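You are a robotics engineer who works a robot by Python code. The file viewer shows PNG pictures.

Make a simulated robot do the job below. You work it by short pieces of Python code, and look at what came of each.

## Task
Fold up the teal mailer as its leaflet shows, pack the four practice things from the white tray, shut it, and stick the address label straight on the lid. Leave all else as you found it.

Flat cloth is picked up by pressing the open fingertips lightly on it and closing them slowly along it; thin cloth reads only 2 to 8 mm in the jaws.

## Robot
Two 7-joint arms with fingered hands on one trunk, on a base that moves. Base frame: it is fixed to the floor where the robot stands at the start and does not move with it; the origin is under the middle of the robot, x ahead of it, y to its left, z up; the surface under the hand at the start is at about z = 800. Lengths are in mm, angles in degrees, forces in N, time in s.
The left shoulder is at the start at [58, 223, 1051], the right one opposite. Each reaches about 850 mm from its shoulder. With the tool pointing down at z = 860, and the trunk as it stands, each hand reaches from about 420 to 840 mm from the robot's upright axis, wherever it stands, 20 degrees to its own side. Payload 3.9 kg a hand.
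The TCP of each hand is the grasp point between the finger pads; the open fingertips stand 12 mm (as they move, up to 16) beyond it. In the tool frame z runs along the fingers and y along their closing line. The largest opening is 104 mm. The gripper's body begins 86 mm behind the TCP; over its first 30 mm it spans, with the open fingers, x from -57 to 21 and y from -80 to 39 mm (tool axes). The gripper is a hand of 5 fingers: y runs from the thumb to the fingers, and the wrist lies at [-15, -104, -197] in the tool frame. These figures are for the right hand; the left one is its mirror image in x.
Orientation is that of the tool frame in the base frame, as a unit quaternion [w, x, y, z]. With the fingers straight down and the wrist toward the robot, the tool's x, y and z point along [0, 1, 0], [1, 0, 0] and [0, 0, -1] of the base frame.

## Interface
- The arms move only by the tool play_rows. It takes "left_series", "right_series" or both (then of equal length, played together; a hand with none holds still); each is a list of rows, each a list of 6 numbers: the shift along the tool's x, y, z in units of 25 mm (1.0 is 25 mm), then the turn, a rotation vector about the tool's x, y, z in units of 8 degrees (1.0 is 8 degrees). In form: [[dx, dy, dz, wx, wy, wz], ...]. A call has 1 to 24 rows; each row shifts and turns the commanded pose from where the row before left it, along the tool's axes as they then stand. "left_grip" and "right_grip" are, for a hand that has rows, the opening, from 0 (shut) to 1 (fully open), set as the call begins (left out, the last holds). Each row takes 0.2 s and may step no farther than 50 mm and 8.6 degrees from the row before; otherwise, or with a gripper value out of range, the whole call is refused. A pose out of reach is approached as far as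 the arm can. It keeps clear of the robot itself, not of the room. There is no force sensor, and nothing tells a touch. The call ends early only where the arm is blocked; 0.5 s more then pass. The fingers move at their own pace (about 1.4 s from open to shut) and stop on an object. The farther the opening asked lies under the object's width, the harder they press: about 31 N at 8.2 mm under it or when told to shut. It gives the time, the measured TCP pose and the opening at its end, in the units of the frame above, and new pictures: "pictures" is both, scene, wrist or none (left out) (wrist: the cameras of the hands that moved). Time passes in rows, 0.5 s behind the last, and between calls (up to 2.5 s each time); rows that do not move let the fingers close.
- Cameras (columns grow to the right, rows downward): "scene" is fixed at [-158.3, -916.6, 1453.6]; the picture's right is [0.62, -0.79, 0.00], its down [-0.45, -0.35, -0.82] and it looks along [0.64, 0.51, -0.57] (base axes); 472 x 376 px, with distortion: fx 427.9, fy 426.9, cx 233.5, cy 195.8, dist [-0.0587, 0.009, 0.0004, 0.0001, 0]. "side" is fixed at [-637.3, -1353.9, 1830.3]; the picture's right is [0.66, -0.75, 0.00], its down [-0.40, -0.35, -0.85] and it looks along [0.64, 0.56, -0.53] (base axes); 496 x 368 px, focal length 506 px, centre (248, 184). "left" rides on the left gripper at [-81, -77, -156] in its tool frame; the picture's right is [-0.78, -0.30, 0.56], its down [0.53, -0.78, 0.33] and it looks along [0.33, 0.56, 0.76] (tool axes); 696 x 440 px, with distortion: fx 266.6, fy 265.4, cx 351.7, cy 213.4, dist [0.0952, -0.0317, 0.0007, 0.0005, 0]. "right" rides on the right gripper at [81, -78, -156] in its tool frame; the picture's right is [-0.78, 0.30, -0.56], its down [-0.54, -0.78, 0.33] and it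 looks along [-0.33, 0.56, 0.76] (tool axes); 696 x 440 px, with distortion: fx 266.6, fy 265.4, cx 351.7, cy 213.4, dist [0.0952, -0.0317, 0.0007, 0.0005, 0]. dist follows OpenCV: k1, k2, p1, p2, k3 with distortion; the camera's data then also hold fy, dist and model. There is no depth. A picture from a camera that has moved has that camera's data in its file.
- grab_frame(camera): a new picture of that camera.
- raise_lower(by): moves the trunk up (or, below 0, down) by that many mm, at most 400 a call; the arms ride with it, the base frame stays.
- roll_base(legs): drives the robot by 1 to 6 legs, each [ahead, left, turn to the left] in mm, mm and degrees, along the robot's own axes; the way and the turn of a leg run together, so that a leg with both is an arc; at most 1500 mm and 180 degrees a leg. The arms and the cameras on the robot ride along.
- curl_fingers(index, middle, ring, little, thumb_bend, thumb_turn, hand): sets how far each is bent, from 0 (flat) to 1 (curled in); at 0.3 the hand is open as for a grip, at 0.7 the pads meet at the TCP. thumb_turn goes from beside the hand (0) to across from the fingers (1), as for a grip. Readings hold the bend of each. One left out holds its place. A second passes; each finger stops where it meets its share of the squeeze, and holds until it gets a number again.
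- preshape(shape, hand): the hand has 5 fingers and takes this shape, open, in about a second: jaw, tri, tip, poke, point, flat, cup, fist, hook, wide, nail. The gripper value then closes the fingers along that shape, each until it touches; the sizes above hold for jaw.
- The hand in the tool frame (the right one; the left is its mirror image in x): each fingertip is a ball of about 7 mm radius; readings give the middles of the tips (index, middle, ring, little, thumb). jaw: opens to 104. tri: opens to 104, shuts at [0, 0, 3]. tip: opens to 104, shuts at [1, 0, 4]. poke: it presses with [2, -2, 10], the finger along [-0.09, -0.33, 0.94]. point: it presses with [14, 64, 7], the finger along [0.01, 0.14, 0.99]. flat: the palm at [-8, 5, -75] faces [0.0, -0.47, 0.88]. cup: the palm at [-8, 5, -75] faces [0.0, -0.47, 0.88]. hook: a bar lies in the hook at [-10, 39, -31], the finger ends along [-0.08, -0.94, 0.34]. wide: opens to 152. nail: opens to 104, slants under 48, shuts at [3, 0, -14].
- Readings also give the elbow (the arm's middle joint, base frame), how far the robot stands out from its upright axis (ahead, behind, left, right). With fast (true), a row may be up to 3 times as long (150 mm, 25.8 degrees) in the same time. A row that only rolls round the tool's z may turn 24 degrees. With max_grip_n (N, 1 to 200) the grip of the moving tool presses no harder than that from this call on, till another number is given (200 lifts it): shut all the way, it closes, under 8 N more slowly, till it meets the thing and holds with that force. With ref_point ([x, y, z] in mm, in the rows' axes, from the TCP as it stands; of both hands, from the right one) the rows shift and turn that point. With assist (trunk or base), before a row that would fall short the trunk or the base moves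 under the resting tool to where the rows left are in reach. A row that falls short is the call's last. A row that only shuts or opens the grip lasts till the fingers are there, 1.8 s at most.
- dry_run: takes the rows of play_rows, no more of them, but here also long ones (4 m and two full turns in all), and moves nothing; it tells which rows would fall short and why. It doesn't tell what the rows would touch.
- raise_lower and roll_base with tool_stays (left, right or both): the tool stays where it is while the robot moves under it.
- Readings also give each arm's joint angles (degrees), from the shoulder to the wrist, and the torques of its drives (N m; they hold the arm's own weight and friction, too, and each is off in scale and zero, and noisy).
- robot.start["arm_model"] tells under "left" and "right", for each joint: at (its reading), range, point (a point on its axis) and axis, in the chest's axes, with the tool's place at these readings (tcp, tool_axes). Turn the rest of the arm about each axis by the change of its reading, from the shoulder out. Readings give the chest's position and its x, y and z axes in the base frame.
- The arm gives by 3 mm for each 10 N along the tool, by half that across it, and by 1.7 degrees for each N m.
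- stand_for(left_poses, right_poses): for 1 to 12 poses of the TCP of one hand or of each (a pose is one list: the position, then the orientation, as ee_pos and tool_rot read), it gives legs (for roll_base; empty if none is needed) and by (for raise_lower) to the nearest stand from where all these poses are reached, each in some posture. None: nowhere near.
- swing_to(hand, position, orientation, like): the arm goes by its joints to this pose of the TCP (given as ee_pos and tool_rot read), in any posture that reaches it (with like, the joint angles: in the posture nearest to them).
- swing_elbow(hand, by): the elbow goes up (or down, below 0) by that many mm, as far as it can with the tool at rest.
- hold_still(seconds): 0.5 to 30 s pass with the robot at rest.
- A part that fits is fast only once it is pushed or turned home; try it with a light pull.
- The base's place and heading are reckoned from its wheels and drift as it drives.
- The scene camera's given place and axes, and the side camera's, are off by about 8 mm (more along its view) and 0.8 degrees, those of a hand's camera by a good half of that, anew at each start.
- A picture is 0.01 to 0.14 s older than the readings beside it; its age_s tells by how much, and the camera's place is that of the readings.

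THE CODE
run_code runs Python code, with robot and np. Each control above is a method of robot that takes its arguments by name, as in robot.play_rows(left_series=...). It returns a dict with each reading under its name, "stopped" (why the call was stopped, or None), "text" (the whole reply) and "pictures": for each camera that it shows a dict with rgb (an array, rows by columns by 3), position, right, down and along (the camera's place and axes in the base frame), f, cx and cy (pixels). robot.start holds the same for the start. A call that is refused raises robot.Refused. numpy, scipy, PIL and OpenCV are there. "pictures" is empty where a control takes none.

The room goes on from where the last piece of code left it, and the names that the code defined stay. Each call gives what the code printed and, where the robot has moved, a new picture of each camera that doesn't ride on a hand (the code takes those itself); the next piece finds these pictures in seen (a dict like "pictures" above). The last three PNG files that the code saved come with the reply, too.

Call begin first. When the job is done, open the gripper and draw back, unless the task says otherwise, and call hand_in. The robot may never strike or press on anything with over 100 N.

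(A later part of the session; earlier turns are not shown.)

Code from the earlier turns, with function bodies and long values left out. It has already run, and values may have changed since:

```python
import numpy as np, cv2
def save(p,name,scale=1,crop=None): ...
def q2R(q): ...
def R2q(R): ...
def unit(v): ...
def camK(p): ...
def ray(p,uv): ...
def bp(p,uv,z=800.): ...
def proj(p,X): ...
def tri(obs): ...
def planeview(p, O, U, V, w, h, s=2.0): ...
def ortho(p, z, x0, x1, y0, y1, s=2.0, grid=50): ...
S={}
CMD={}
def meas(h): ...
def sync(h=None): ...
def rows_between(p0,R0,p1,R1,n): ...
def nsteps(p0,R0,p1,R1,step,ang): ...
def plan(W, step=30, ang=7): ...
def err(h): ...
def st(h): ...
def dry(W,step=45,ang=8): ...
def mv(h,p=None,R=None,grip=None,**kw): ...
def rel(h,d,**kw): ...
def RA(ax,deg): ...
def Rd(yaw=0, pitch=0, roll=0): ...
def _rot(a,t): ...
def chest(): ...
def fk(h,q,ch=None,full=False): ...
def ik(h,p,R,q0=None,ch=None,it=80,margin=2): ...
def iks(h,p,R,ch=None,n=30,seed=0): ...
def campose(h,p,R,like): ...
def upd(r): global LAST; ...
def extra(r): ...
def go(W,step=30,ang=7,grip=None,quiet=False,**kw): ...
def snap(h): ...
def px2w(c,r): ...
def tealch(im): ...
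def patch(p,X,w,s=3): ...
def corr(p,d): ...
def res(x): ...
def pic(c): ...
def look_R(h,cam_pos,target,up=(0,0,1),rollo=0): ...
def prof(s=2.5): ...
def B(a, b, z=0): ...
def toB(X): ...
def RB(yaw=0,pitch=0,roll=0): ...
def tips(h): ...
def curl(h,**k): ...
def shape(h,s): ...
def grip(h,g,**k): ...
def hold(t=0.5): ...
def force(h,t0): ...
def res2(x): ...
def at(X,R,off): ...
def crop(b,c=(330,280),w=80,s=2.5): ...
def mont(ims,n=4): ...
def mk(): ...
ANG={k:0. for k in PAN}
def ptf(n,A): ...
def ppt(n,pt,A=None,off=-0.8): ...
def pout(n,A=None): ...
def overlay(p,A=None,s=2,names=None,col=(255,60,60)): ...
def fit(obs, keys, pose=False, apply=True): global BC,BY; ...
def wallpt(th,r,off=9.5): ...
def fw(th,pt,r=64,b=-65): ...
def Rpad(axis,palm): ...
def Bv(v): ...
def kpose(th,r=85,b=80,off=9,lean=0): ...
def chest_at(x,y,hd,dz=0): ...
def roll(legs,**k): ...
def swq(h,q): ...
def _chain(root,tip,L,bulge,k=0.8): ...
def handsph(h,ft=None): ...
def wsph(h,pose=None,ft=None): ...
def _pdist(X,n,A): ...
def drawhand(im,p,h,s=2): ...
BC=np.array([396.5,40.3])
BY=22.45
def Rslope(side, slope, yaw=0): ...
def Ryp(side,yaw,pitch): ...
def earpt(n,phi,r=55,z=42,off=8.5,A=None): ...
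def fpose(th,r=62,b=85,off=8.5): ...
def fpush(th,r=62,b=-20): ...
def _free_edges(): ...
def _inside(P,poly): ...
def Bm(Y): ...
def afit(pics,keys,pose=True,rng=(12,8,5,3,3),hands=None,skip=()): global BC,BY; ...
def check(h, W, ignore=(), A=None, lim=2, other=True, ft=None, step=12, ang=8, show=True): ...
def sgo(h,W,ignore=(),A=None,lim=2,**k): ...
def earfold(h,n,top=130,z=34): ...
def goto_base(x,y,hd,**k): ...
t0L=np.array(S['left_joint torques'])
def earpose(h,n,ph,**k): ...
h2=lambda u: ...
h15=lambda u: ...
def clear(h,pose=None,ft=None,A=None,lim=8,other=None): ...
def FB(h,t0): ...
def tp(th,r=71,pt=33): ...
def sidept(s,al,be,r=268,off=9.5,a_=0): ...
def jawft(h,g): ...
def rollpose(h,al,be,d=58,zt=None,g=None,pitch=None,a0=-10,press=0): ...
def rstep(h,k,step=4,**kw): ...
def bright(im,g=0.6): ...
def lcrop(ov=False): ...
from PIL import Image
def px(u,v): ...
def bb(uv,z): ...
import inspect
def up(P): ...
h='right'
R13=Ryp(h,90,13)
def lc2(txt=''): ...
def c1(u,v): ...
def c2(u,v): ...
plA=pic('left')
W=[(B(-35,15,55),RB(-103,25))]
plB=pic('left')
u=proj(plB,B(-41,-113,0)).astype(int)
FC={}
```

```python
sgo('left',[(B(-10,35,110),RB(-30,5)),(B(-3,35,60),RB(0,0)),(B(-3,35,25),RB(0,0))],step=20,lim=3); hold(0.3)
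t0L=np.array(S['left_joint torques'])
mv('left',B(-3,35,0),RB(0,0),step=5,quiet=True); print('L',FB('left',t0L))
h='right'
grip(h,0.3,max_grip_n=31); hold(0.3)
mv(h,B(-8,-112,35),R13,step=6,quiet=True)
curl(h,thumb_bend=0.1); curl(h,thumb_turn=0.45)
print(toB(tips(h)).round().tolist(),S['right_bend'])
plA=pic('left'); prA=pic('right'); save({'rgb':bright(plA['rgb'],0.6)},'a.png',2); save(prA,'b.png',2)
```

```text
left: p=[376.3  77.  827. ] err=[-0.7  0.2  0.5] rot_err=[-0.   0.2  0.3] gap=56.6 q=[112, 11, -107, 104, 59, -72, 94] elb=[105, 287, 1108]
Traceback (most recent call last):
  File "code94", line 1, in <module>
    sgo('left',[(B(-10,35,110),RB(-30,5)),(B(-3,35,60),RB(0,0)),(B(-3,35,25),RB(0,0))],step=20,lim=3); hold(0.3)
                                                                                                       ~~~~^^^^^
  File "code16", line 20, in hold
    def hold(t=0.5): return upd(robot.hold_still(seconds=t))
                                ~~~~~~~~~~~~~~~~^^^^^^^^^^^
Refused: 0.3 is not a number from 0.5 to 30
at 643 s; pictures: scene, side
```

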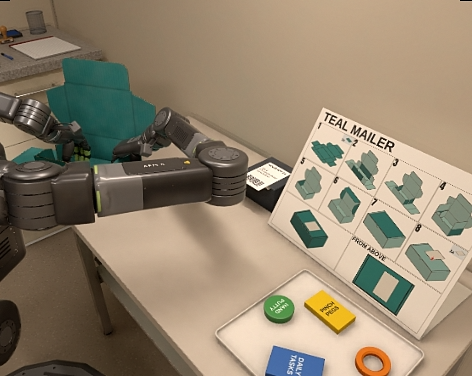

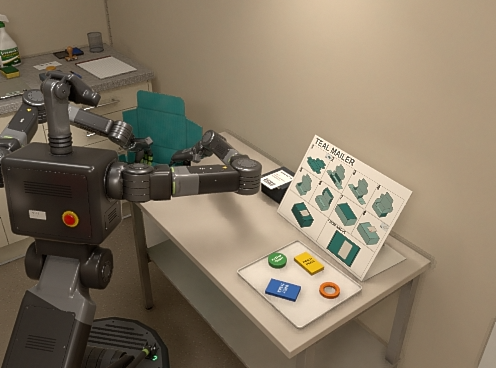

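```python
hold(0.5)
t0L=np.array(S['left_joint torques'])
mv('left',B(-3,35,2),RB(0,0),step=5,quiet=True); print('L',FB('left',t0L))
h='right'
grip(h,0.3,max_grip_n=31); hold(0.5)
mv(h,B(-8,-112,35),R13,step=6,quiet=True)
curl(h,thumb_bend=0.1); curl(h,thumb_turn=0.45)
print(toB(tips(h)).round().tolist(),S['right_bend'])
plA=pic('left'); prA=pic('right'); save({'rgb':bright(plA['rgb'],0.6)},'a.png',2); save(prA,'b.png',2)
```

```text
L [-1.3  2.6 20.4]
[[-13.0, -88.0, 36.0], [4.0, -88.0, 37.0], [19.0, -90.0, 41.0], [35.0, -90.0, 54.0], [-59.0, -188.0, 35.0]] [0.58, 0.58, 0.58, 0.58, 0.04, 0.65]
at 651 s; pictures: scene, side, a.png, b.png
```

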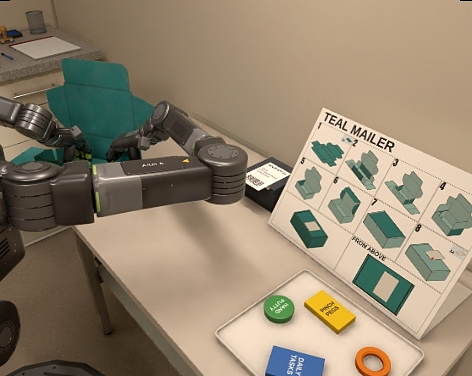

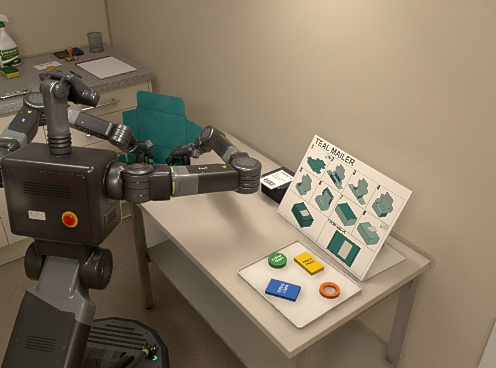

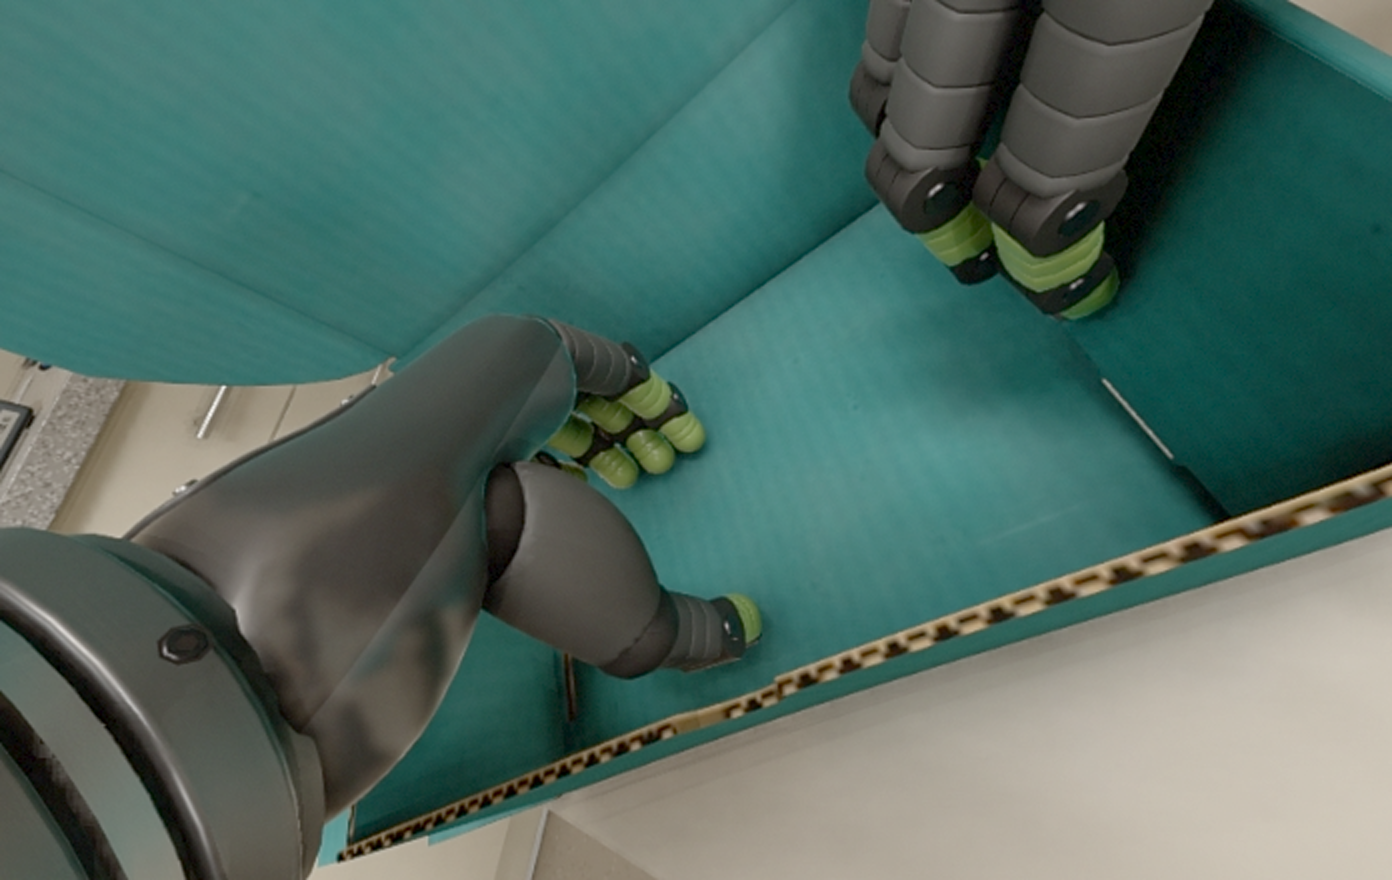

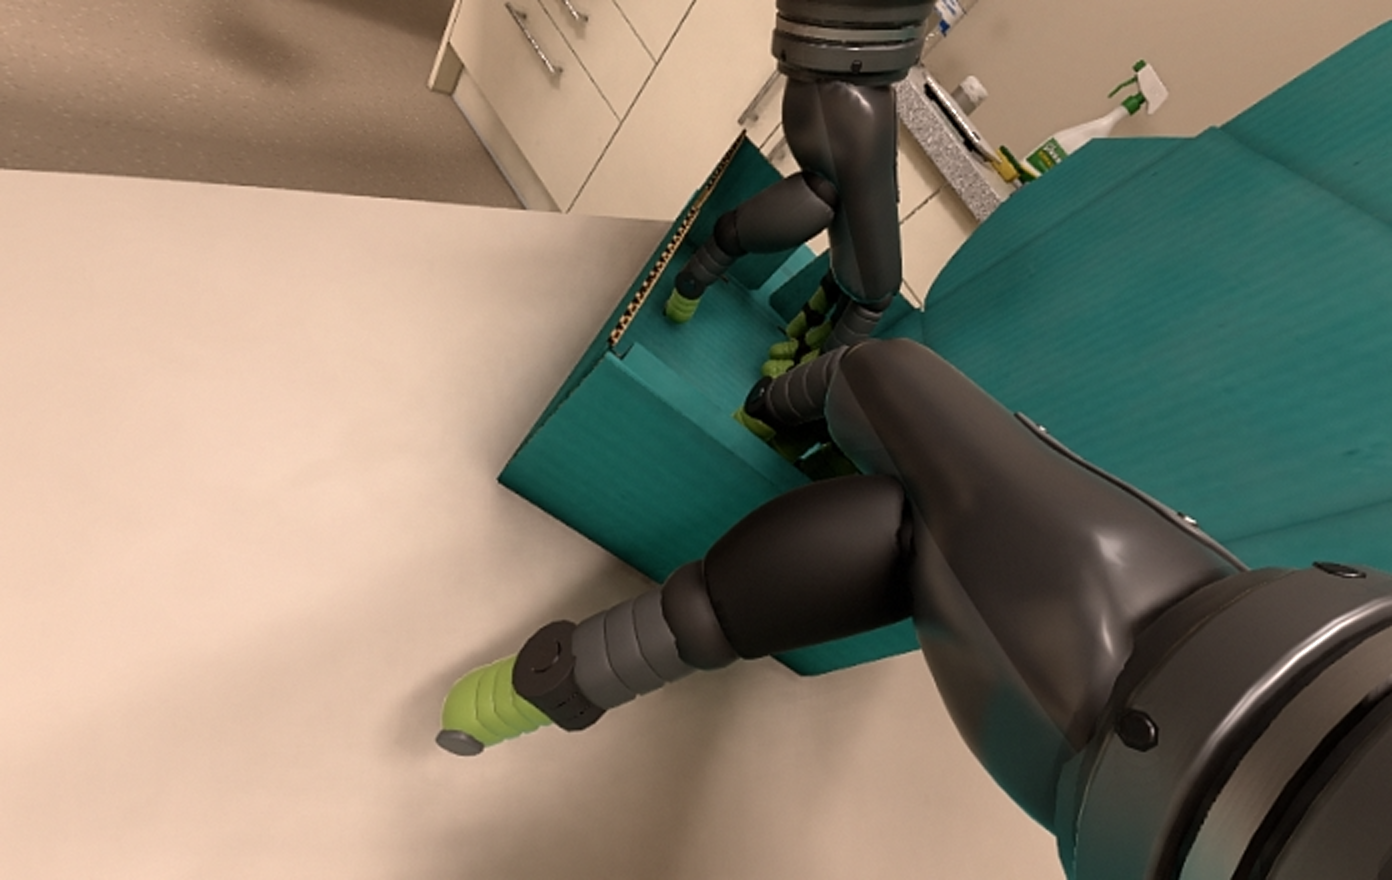

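```python
curl(h,thumb_turn=0.35); print(S['right_bend'],toB(tips(h))[4])
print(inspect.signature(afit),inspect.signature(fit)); print(BC,BY)
ANG.update(PR=58,IR=101)
r=afit([plA,prA],['F','K','lid','SR','IR']); print(r); print(BC,BY,ANG)
Image.fromarray(overlay(plA) if not isinstance(overlay(plA),dict) else overlay(plA)['rgb']).save('a.png'); Image.fromarray(overlay(prA) if not isinstance(overlay(prA),dict) else overlay(prA)['rgb']).save('b.png')
```

```text
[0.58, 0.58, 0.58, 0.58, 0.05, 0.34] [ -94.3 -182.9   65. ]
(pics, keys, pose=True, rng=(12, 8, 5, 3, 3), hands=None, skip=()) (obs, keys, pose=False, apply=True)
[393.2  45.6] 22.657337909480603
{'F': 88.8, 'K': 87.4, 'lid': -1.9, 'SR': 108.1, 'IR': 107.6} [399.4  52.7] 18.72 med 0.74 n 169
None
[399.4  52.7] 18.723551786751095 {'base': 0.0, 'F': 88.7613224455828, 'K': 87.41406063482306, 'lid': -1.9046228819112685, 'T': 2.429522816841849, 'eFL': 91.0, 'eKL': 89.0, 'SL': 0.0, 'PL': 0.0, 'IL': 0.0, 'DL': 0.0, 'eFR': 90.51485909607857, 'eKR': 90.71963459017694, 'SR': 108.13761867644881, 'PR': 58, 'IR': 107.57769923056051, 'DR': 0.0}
at 652 s; pictures: scene, side, a.png, b.png
```

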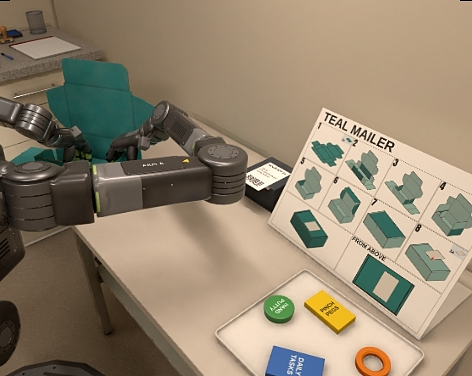

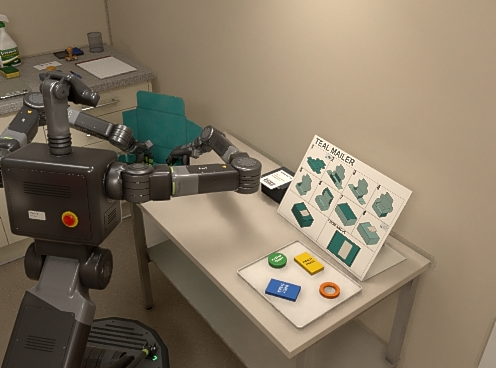

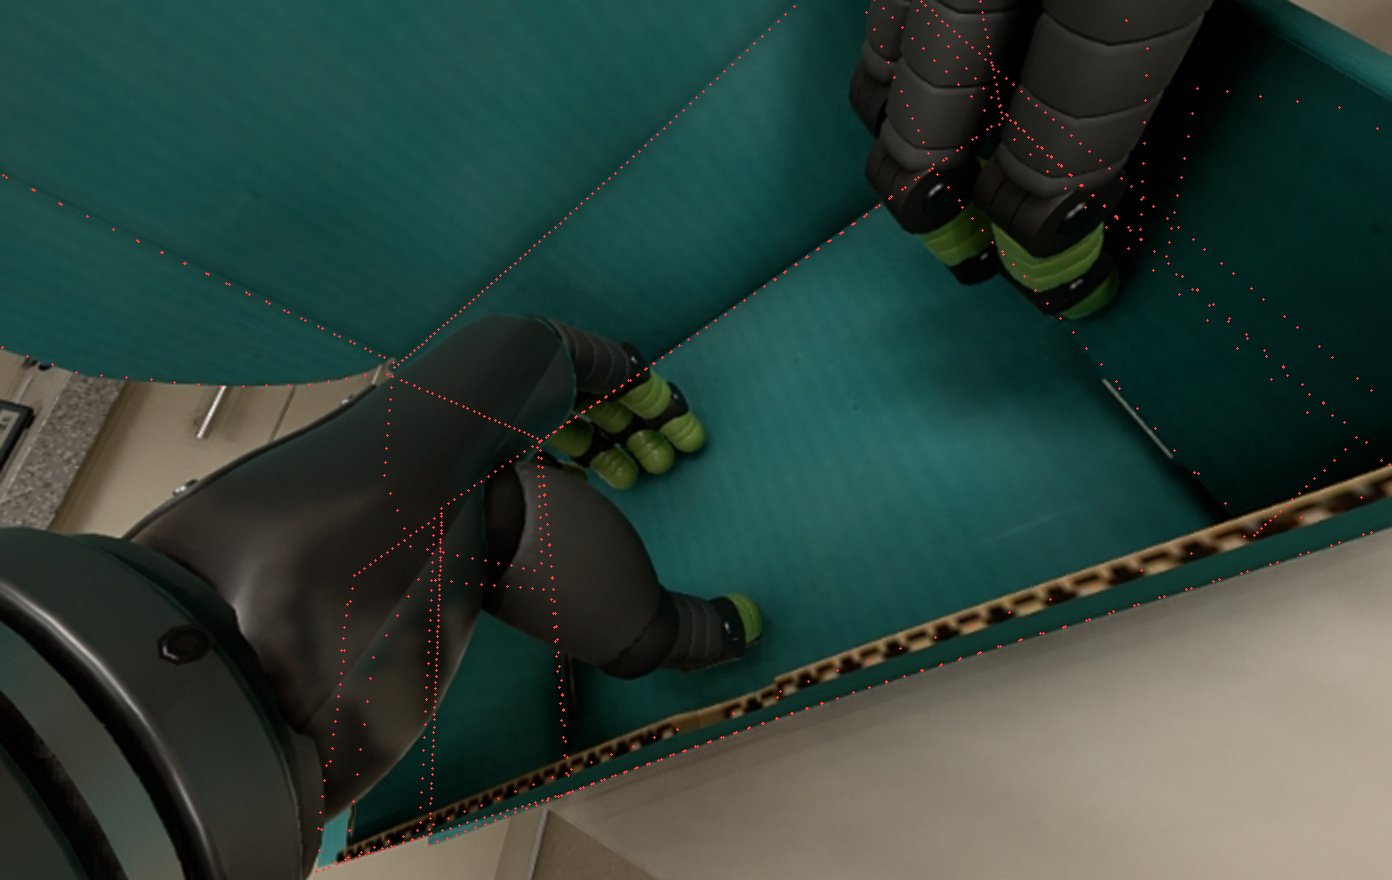

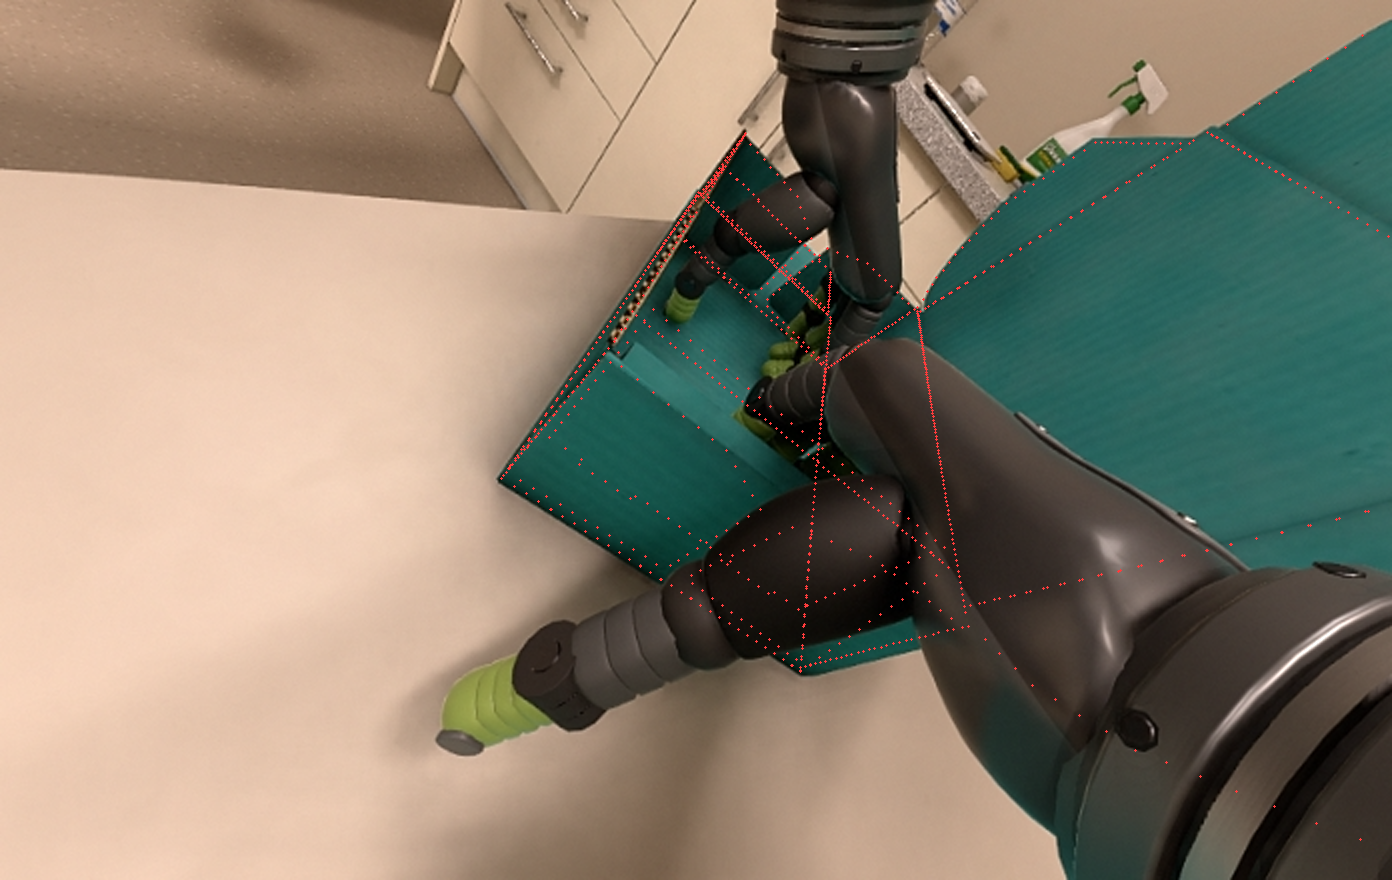

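```python
ANG.update(SR=90,PR=58,IR=101)
afit([plA,prA],['F','K','lid'],skip=('IR','PR','eFR','eKR'))
for n,P in {'bot':(-76.5,-120.5,-1.5),'top':(-76.5,-120.5,80.5)}.items(): print(n,(proj(prA,B(*P))*2+0.5).round())
print(toB(tips(h)).round().tolist(), toB(CMD[h][0]))
R20=Ryp(h,90,20)
mv(h,B(-10,-98,33),R20,step=6,ang=3,quiet=True)
curl(h,index=.68,middle=.68,ring=.68,little=.68); print(toB(tips(h))[:4].round().tolist())
mv(h,B(-10,-78,24),R20,step=6,quiet=True)
curl(h,index=.81,middle=.81,ring=.81,little=.81); print(toB(tips(h)).round().tolist(),S['right_bend'])
plA=pic('left'); prA=pic('right'); save({'rgb':bright(plA['rgb'],0.6)},'a.png',2); save(prA,'b.png',2)
```

```text
{'F': 89.3, 'K': 87.8, 'lid': -2.4} [399.   51.8] 18.52 med 0.83 n 160
bot [496. 479.]
top [613. 347.]
[[-14.0, -92.0, 36.0], [3.0, -92.0, 37.0], [18.0, -92.0, 41.0], [34.0, -91.0, 54.0], [-88.0, -193.0, 65.0]] [  -7.3 -116.3   35. ]
[[-14.0, -87.0, 33.0], [3.0, -85.0, 35.0], [20.0, -88.0, 37.0], [35.0, -90.0, 48.0]]
[[-15.0, -91.0, 32.0], [1.0, -93.0, 36.0], [16.0, -89.0, 38.0], [26.0, -96.0, 48.0], [-96.0, -152.0, 44.0]] [0.79, 0.81, 0.78, 0.81, 0.05, 0.34]
at 657 s; pictures: scene, side, a.png, b.png
```

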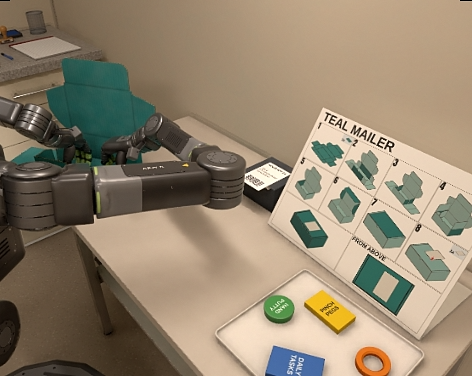

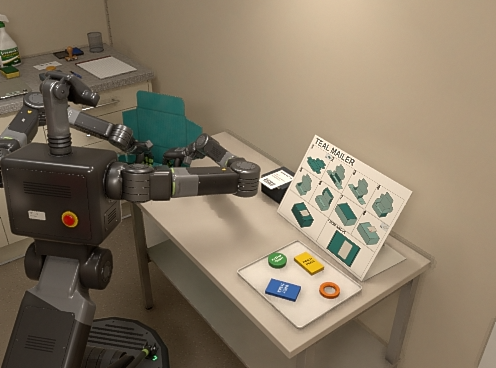

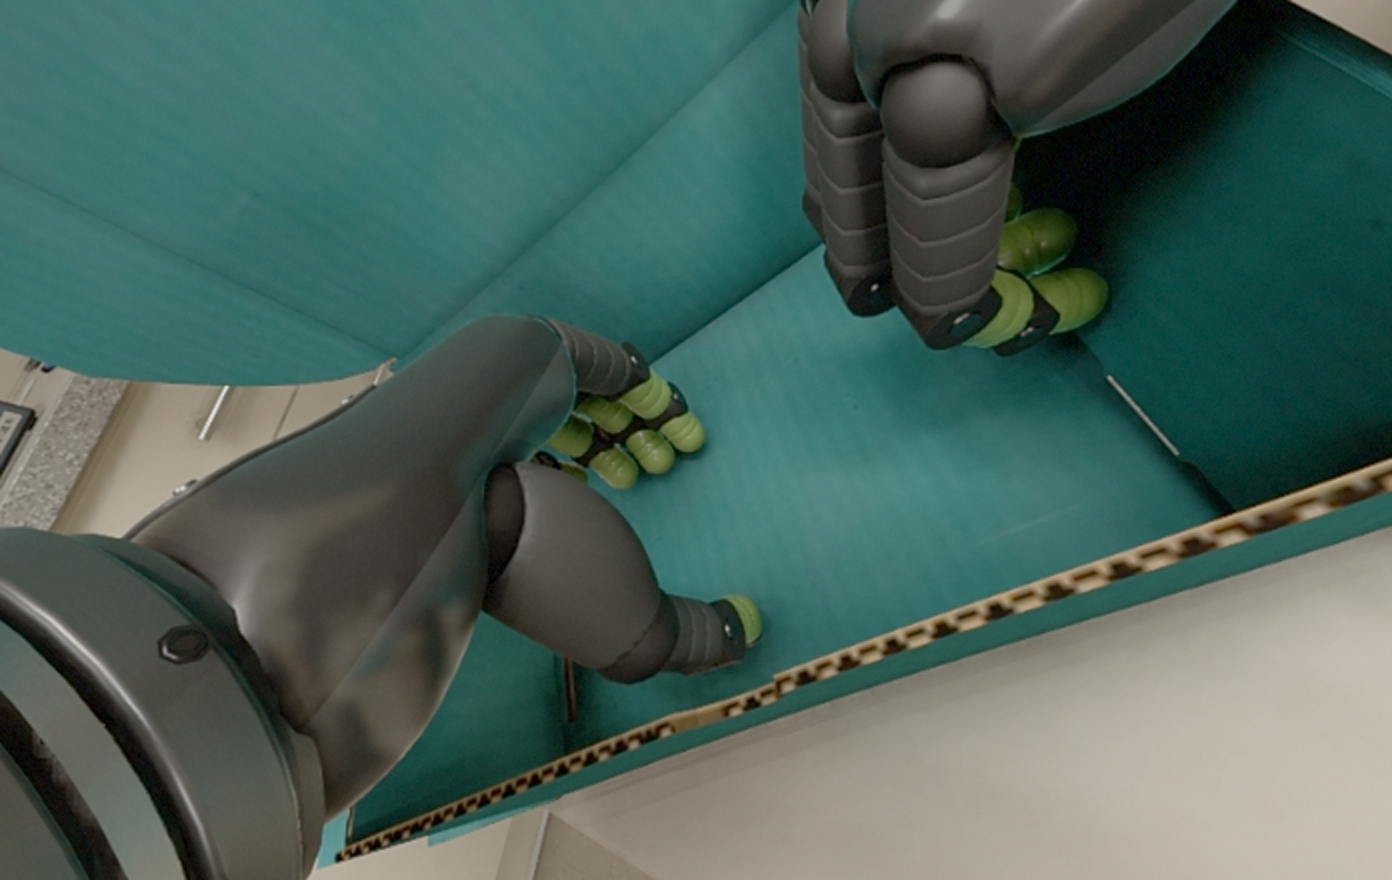

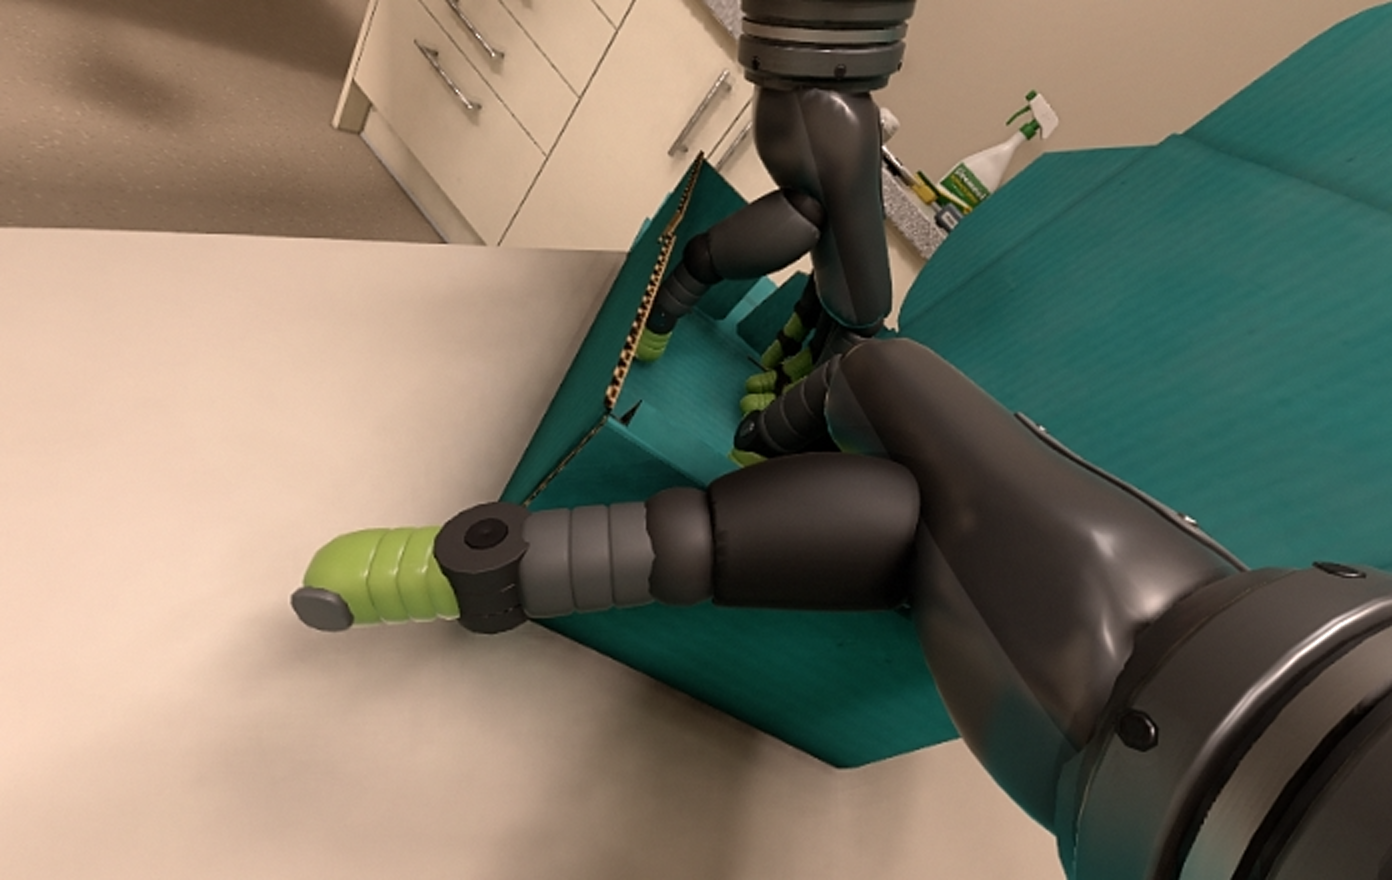

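```python
def lc3(txt='',hh='left',s=-1,w=55):
    a=pic(hh); u=proj(a,B(-41,s*112,0)).astype(int); u=np.clip(u,w,[696-w,440-w])
    im=bright(cv2.resize(a['rgb'][u[1]-w:u[1]+w,u[0]-w:u[0]+w],None,fx=4,fy=4,interpolation=cv2.INTER_CUBIC),0.5).copy()
    cv2.putText(im,txt,(5,20),0,0.6,(255,255,0),1); return im
t0=np.array(S[h+'_joint torques']); ims=[]
for b_,z in [(-85,20),(-89,17),(-90,14),(-91,11),(-91,8),(-91,5)]:
    ok=mv(h,B(-10,b_,z),R20,step=3,quiet=True)
    f=FB(h,t0); print(b_,z,toB(meas(h)[0]).round(1),f,toB(tips(h))[[0,1,2]].round(0).tolist()); ims.append(lc3('b%d z%d'%(b_,z)))
    if abs(f[2])>12 or abs(f[1])>10 or not ok: break
Image.fromarray(mont(ims,3)).save('a.png'); prA=pic('right'); save(prA,'b.png',2)
```

```text
-85 20 [ -9.2 -83.4  19.8] [-0.2  0.2  1.3] [[-14.0, -100.0, 29.0], [0.0, -100.0, 34.0], [16.0, -103.0, 35.0]]
-89 17 [ -8.4 -87.7  15.3] [-0.3  1.1  1.6] [[-13.0, -105.0, 27.0], [1.0, -104.0, 29.0], [17.0, -107.0, 31.0]]
-90 14 [ -8.4 -89.3  13.8] [-0.2  1.4  1.8] [[-13.0, -107.0, 25.0], [1.0, -105.0, 28.0], [16.0, -109.0, 30.0]]
-91 11 [ -9.4 -89.6  11.9] [-0.6  2.4  2.1] [[-14.0, -107.0, 23.0], [-0.0, -106.0, 26.0], [15.0, -109.0, 29.0]]
-91 8 [ -8.9 -88.    9.2] [0.4 4.  2.8] [[-12.0, -105.0, 21.0], [1.0, -104.0, 23.0], [15.0, -107.0, 26.0]]
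-91 5 [ -9.6 -89.2   6.1] [-0.4  4.3  2.8] [[-15.0, -107.0, 18.0], [-0.0, -105.0, 20.0], [15.0, -109.0, 22.0]]
at 662 s; pictures: scene, side, a.png, b.png
```

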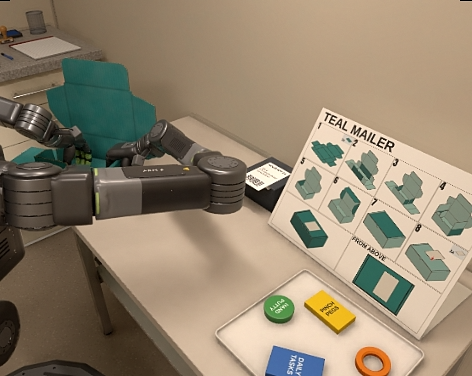

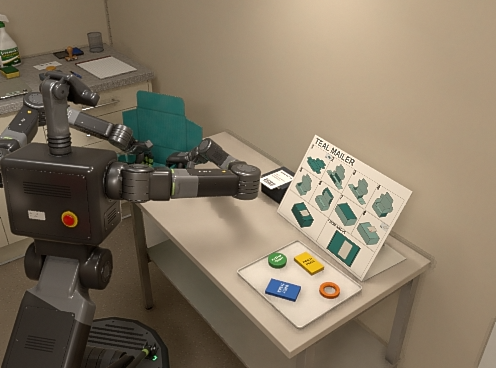

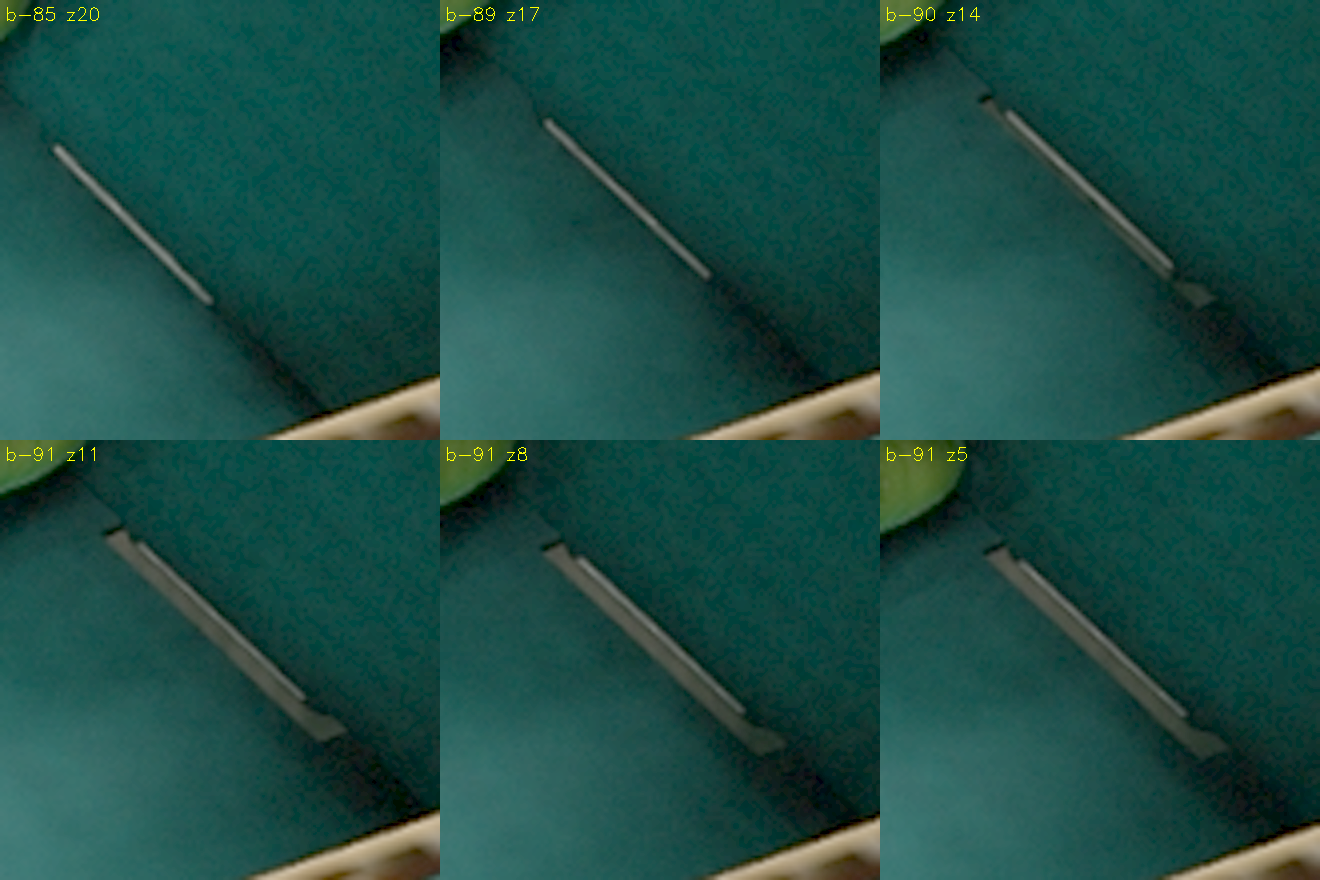

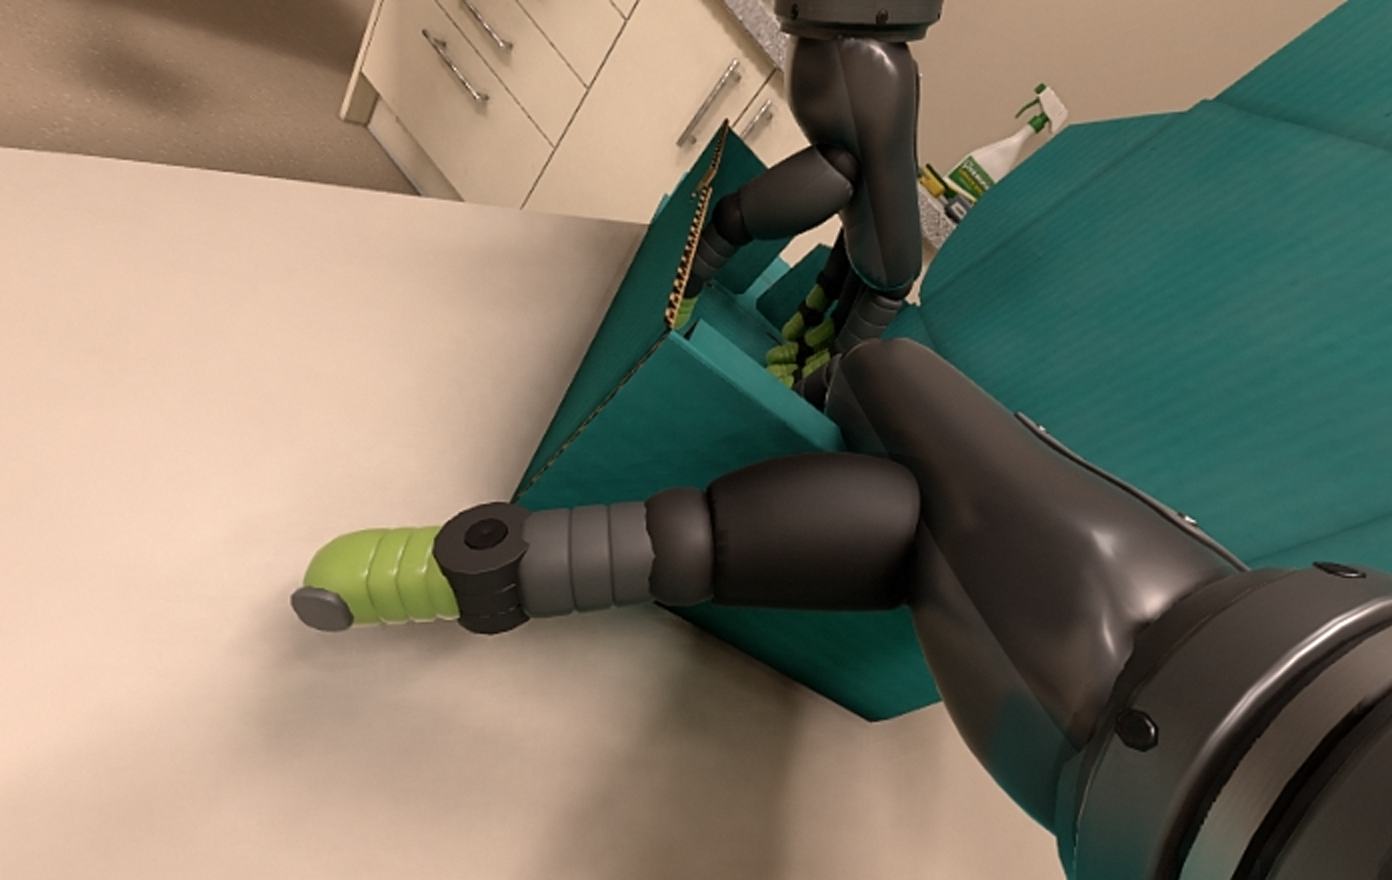

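```python
ims=[]
for z in (2,-1,-4,-7,-10,-13,-16,-19):
    ok=mv(h,B(-10,-91,z),R20,step=3,quiet=True)
    f=FB(h,t0); print(z,toB(meas(h)[0]).round(1),f,toB(tips(h))[[0,1,2]].round(0).tolist()); ims.append(lc3('z%d F%d'%(z,f[2])))
    if abs(f[2])>28 or abs(f[1])>15 or not ok: break
Image.fromarray(mont(ims,4)).save('a.png'); prA=pic('right'); save(prA,'b.png',5,(300,130,460,260))
```

```text
2 [ -8.6 -89.4   3.6] [-0.2  2.8  5.6] [[-14.0, -107.0, 15.0], [1.0, -106.0, 17.0], [17.0, -109.0, 21.0]]
-1 [ -8.  -88.5   3.3] [0.2 2.6 9.6] [[-14.0, -106.0, 15.0], [1.0, -105.0, 17.0], [16.0, -108.0, 18.0]]
-4 [ -8.  -88.2   2.8] [-0.4  1.5 13.2] [[-14.0, -106.0, 14.0], [1.0, -104.0, 17.0], [16.0, -108.0, 20.0]]
-7 [ -6.9 -89.    2.5] [-0.1  1.8 15.1] [[-13.0, -107.0, 14.0], [2.0, -105.0, 16.0], [17.0, -109.0, 20.0]]
-10 [ -6.5 -89.2   2.1] [-0.7  2.7 19.4] [[-13.0, -107.0, 14.0], [3.0, -105.0, 16.0], [18.0, -109.0, 20.0]]
-13 [ -6.9 -89.4   1.9] [ 0.2  3.7 22.4] [[-13.0, -107.0, 13.0], [2.0, -105.0, 16.0], [17.0, -109.0, 20.0]]
-16 [ -8.2 -88.9  -0.1] [ 0.3  1.9 27.4] [[-14.0, -106.0, 11.0], [1.0, -105.0, 14.0], [16.0, -109.0, 18.0]]
-19 [ -7.8 -89.1  -0.5] [-1.2  2.1 31.4] [[-14.0, -106.0, 11.0], [1.0, -105.0, 14.0], [16.0, -109.0, 18.0]]
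at 667 s; pictures: scene, side, a.png, b.png
```

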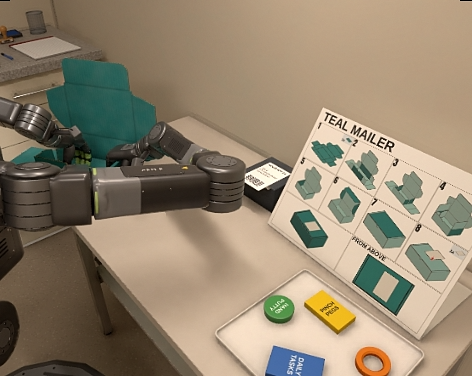

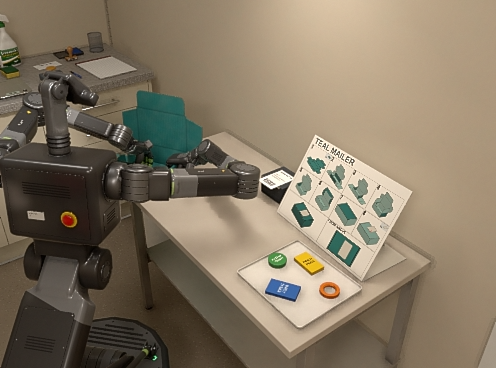

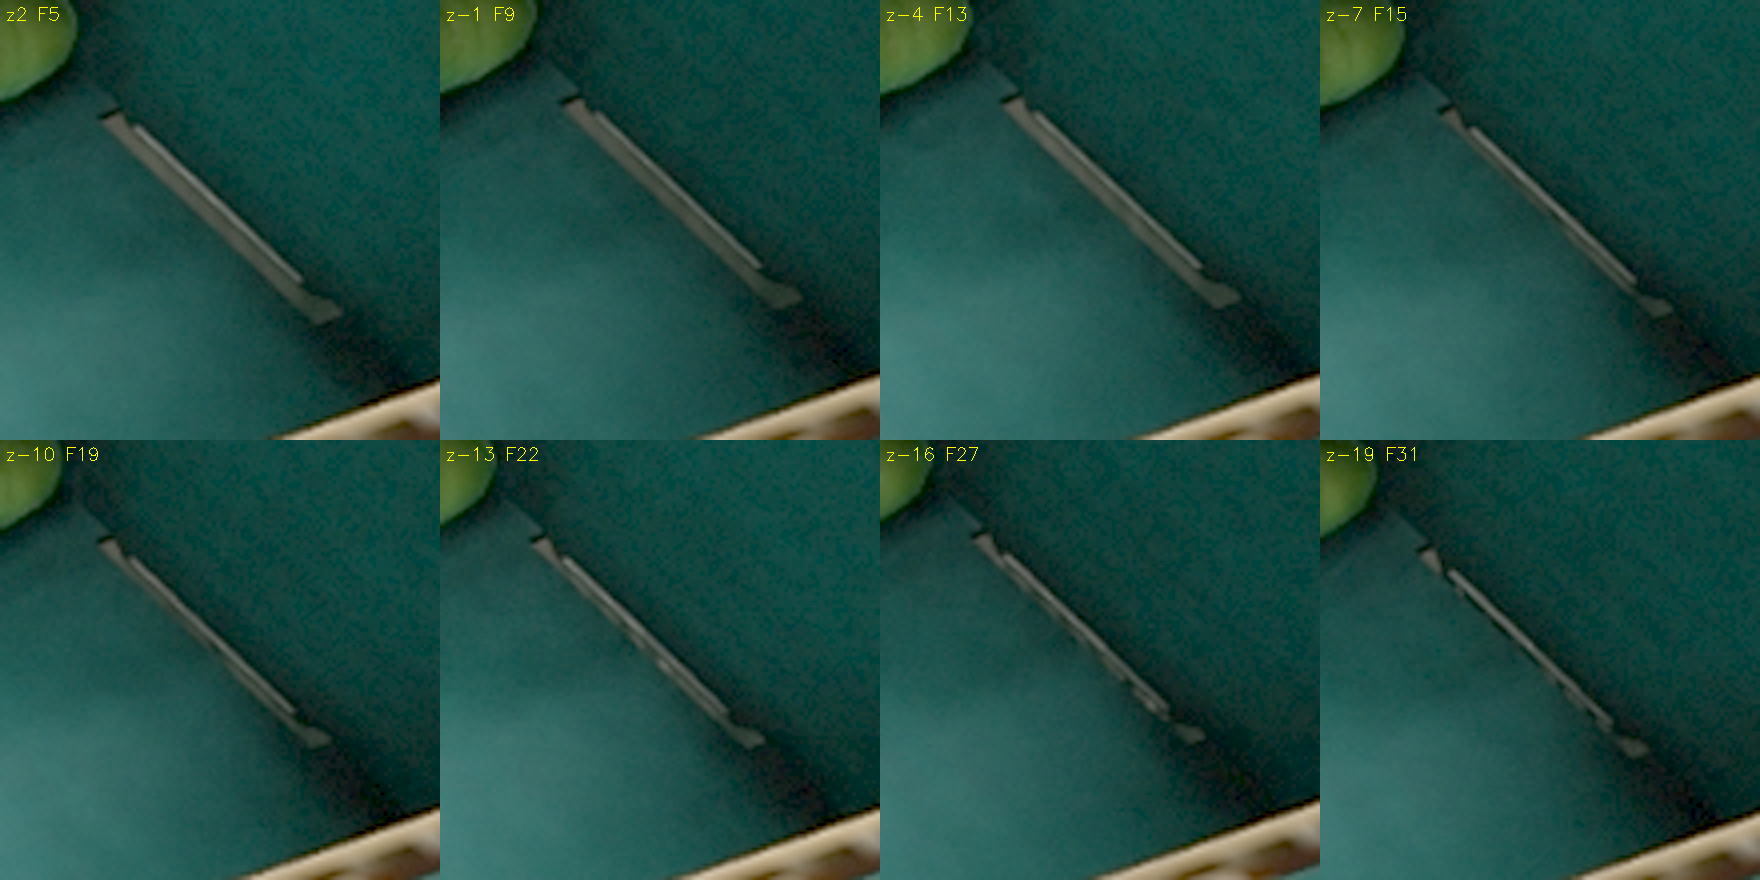

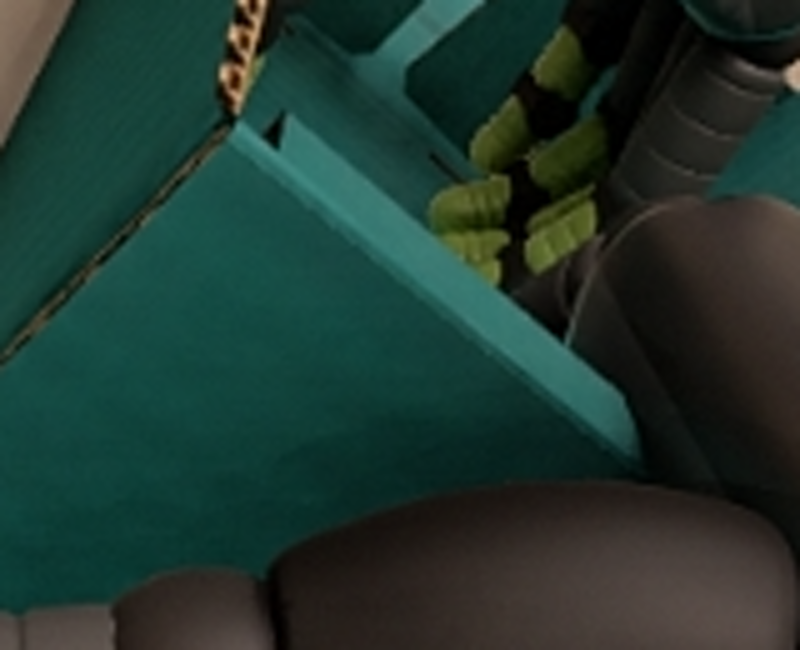

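```python
ims=[]
for z in (-22,-25,-28):
    ok=mv(h,B(-10,-92,z),R20,step=3,quiet=True)
    f=FB(h,t0); print(z,toB(meas(h)[0]).round(1),f,toB(tips(h))[[0,1,2]].round(0).tolist()); ims.append(lc3('z%d F%d'%(z,f[2])))
    if abs(f[2])>41 or abs(f[1])>15 or not ok: break
hold(1.0); ims.append(lc3('held'))
Image.fromarray(mont(ims,4)).save('a.png'); prA=pic('right'); save(prA,'b.png',5,(300,130,460,260))
```

```text
-22 [ -6.5 -89.3  -0.7] [-1.1  2.2 36. ] [[-13.0, -107.0, 11.0], [2.0, -105.0, 14.0], [18.0, -109.0, 18.0]]
-25 [ -6.2 -89.4  -1.1] [-1.3  1.5 39.5] [[-12.0, -107.0, 10.0], [3.0, -105.0, 13.0], [18.0, -109.0, 17.0]]
-28 [ -5.7 -88.7  -1.2] [-1.6  1.  44.1] [[-12.0, -106.0, 10.0], [3.0, -105.0, 13.0], [18.0, -108.0, 17.0]]
at 671 s; pictures: scene, side, a.png, b.png
```

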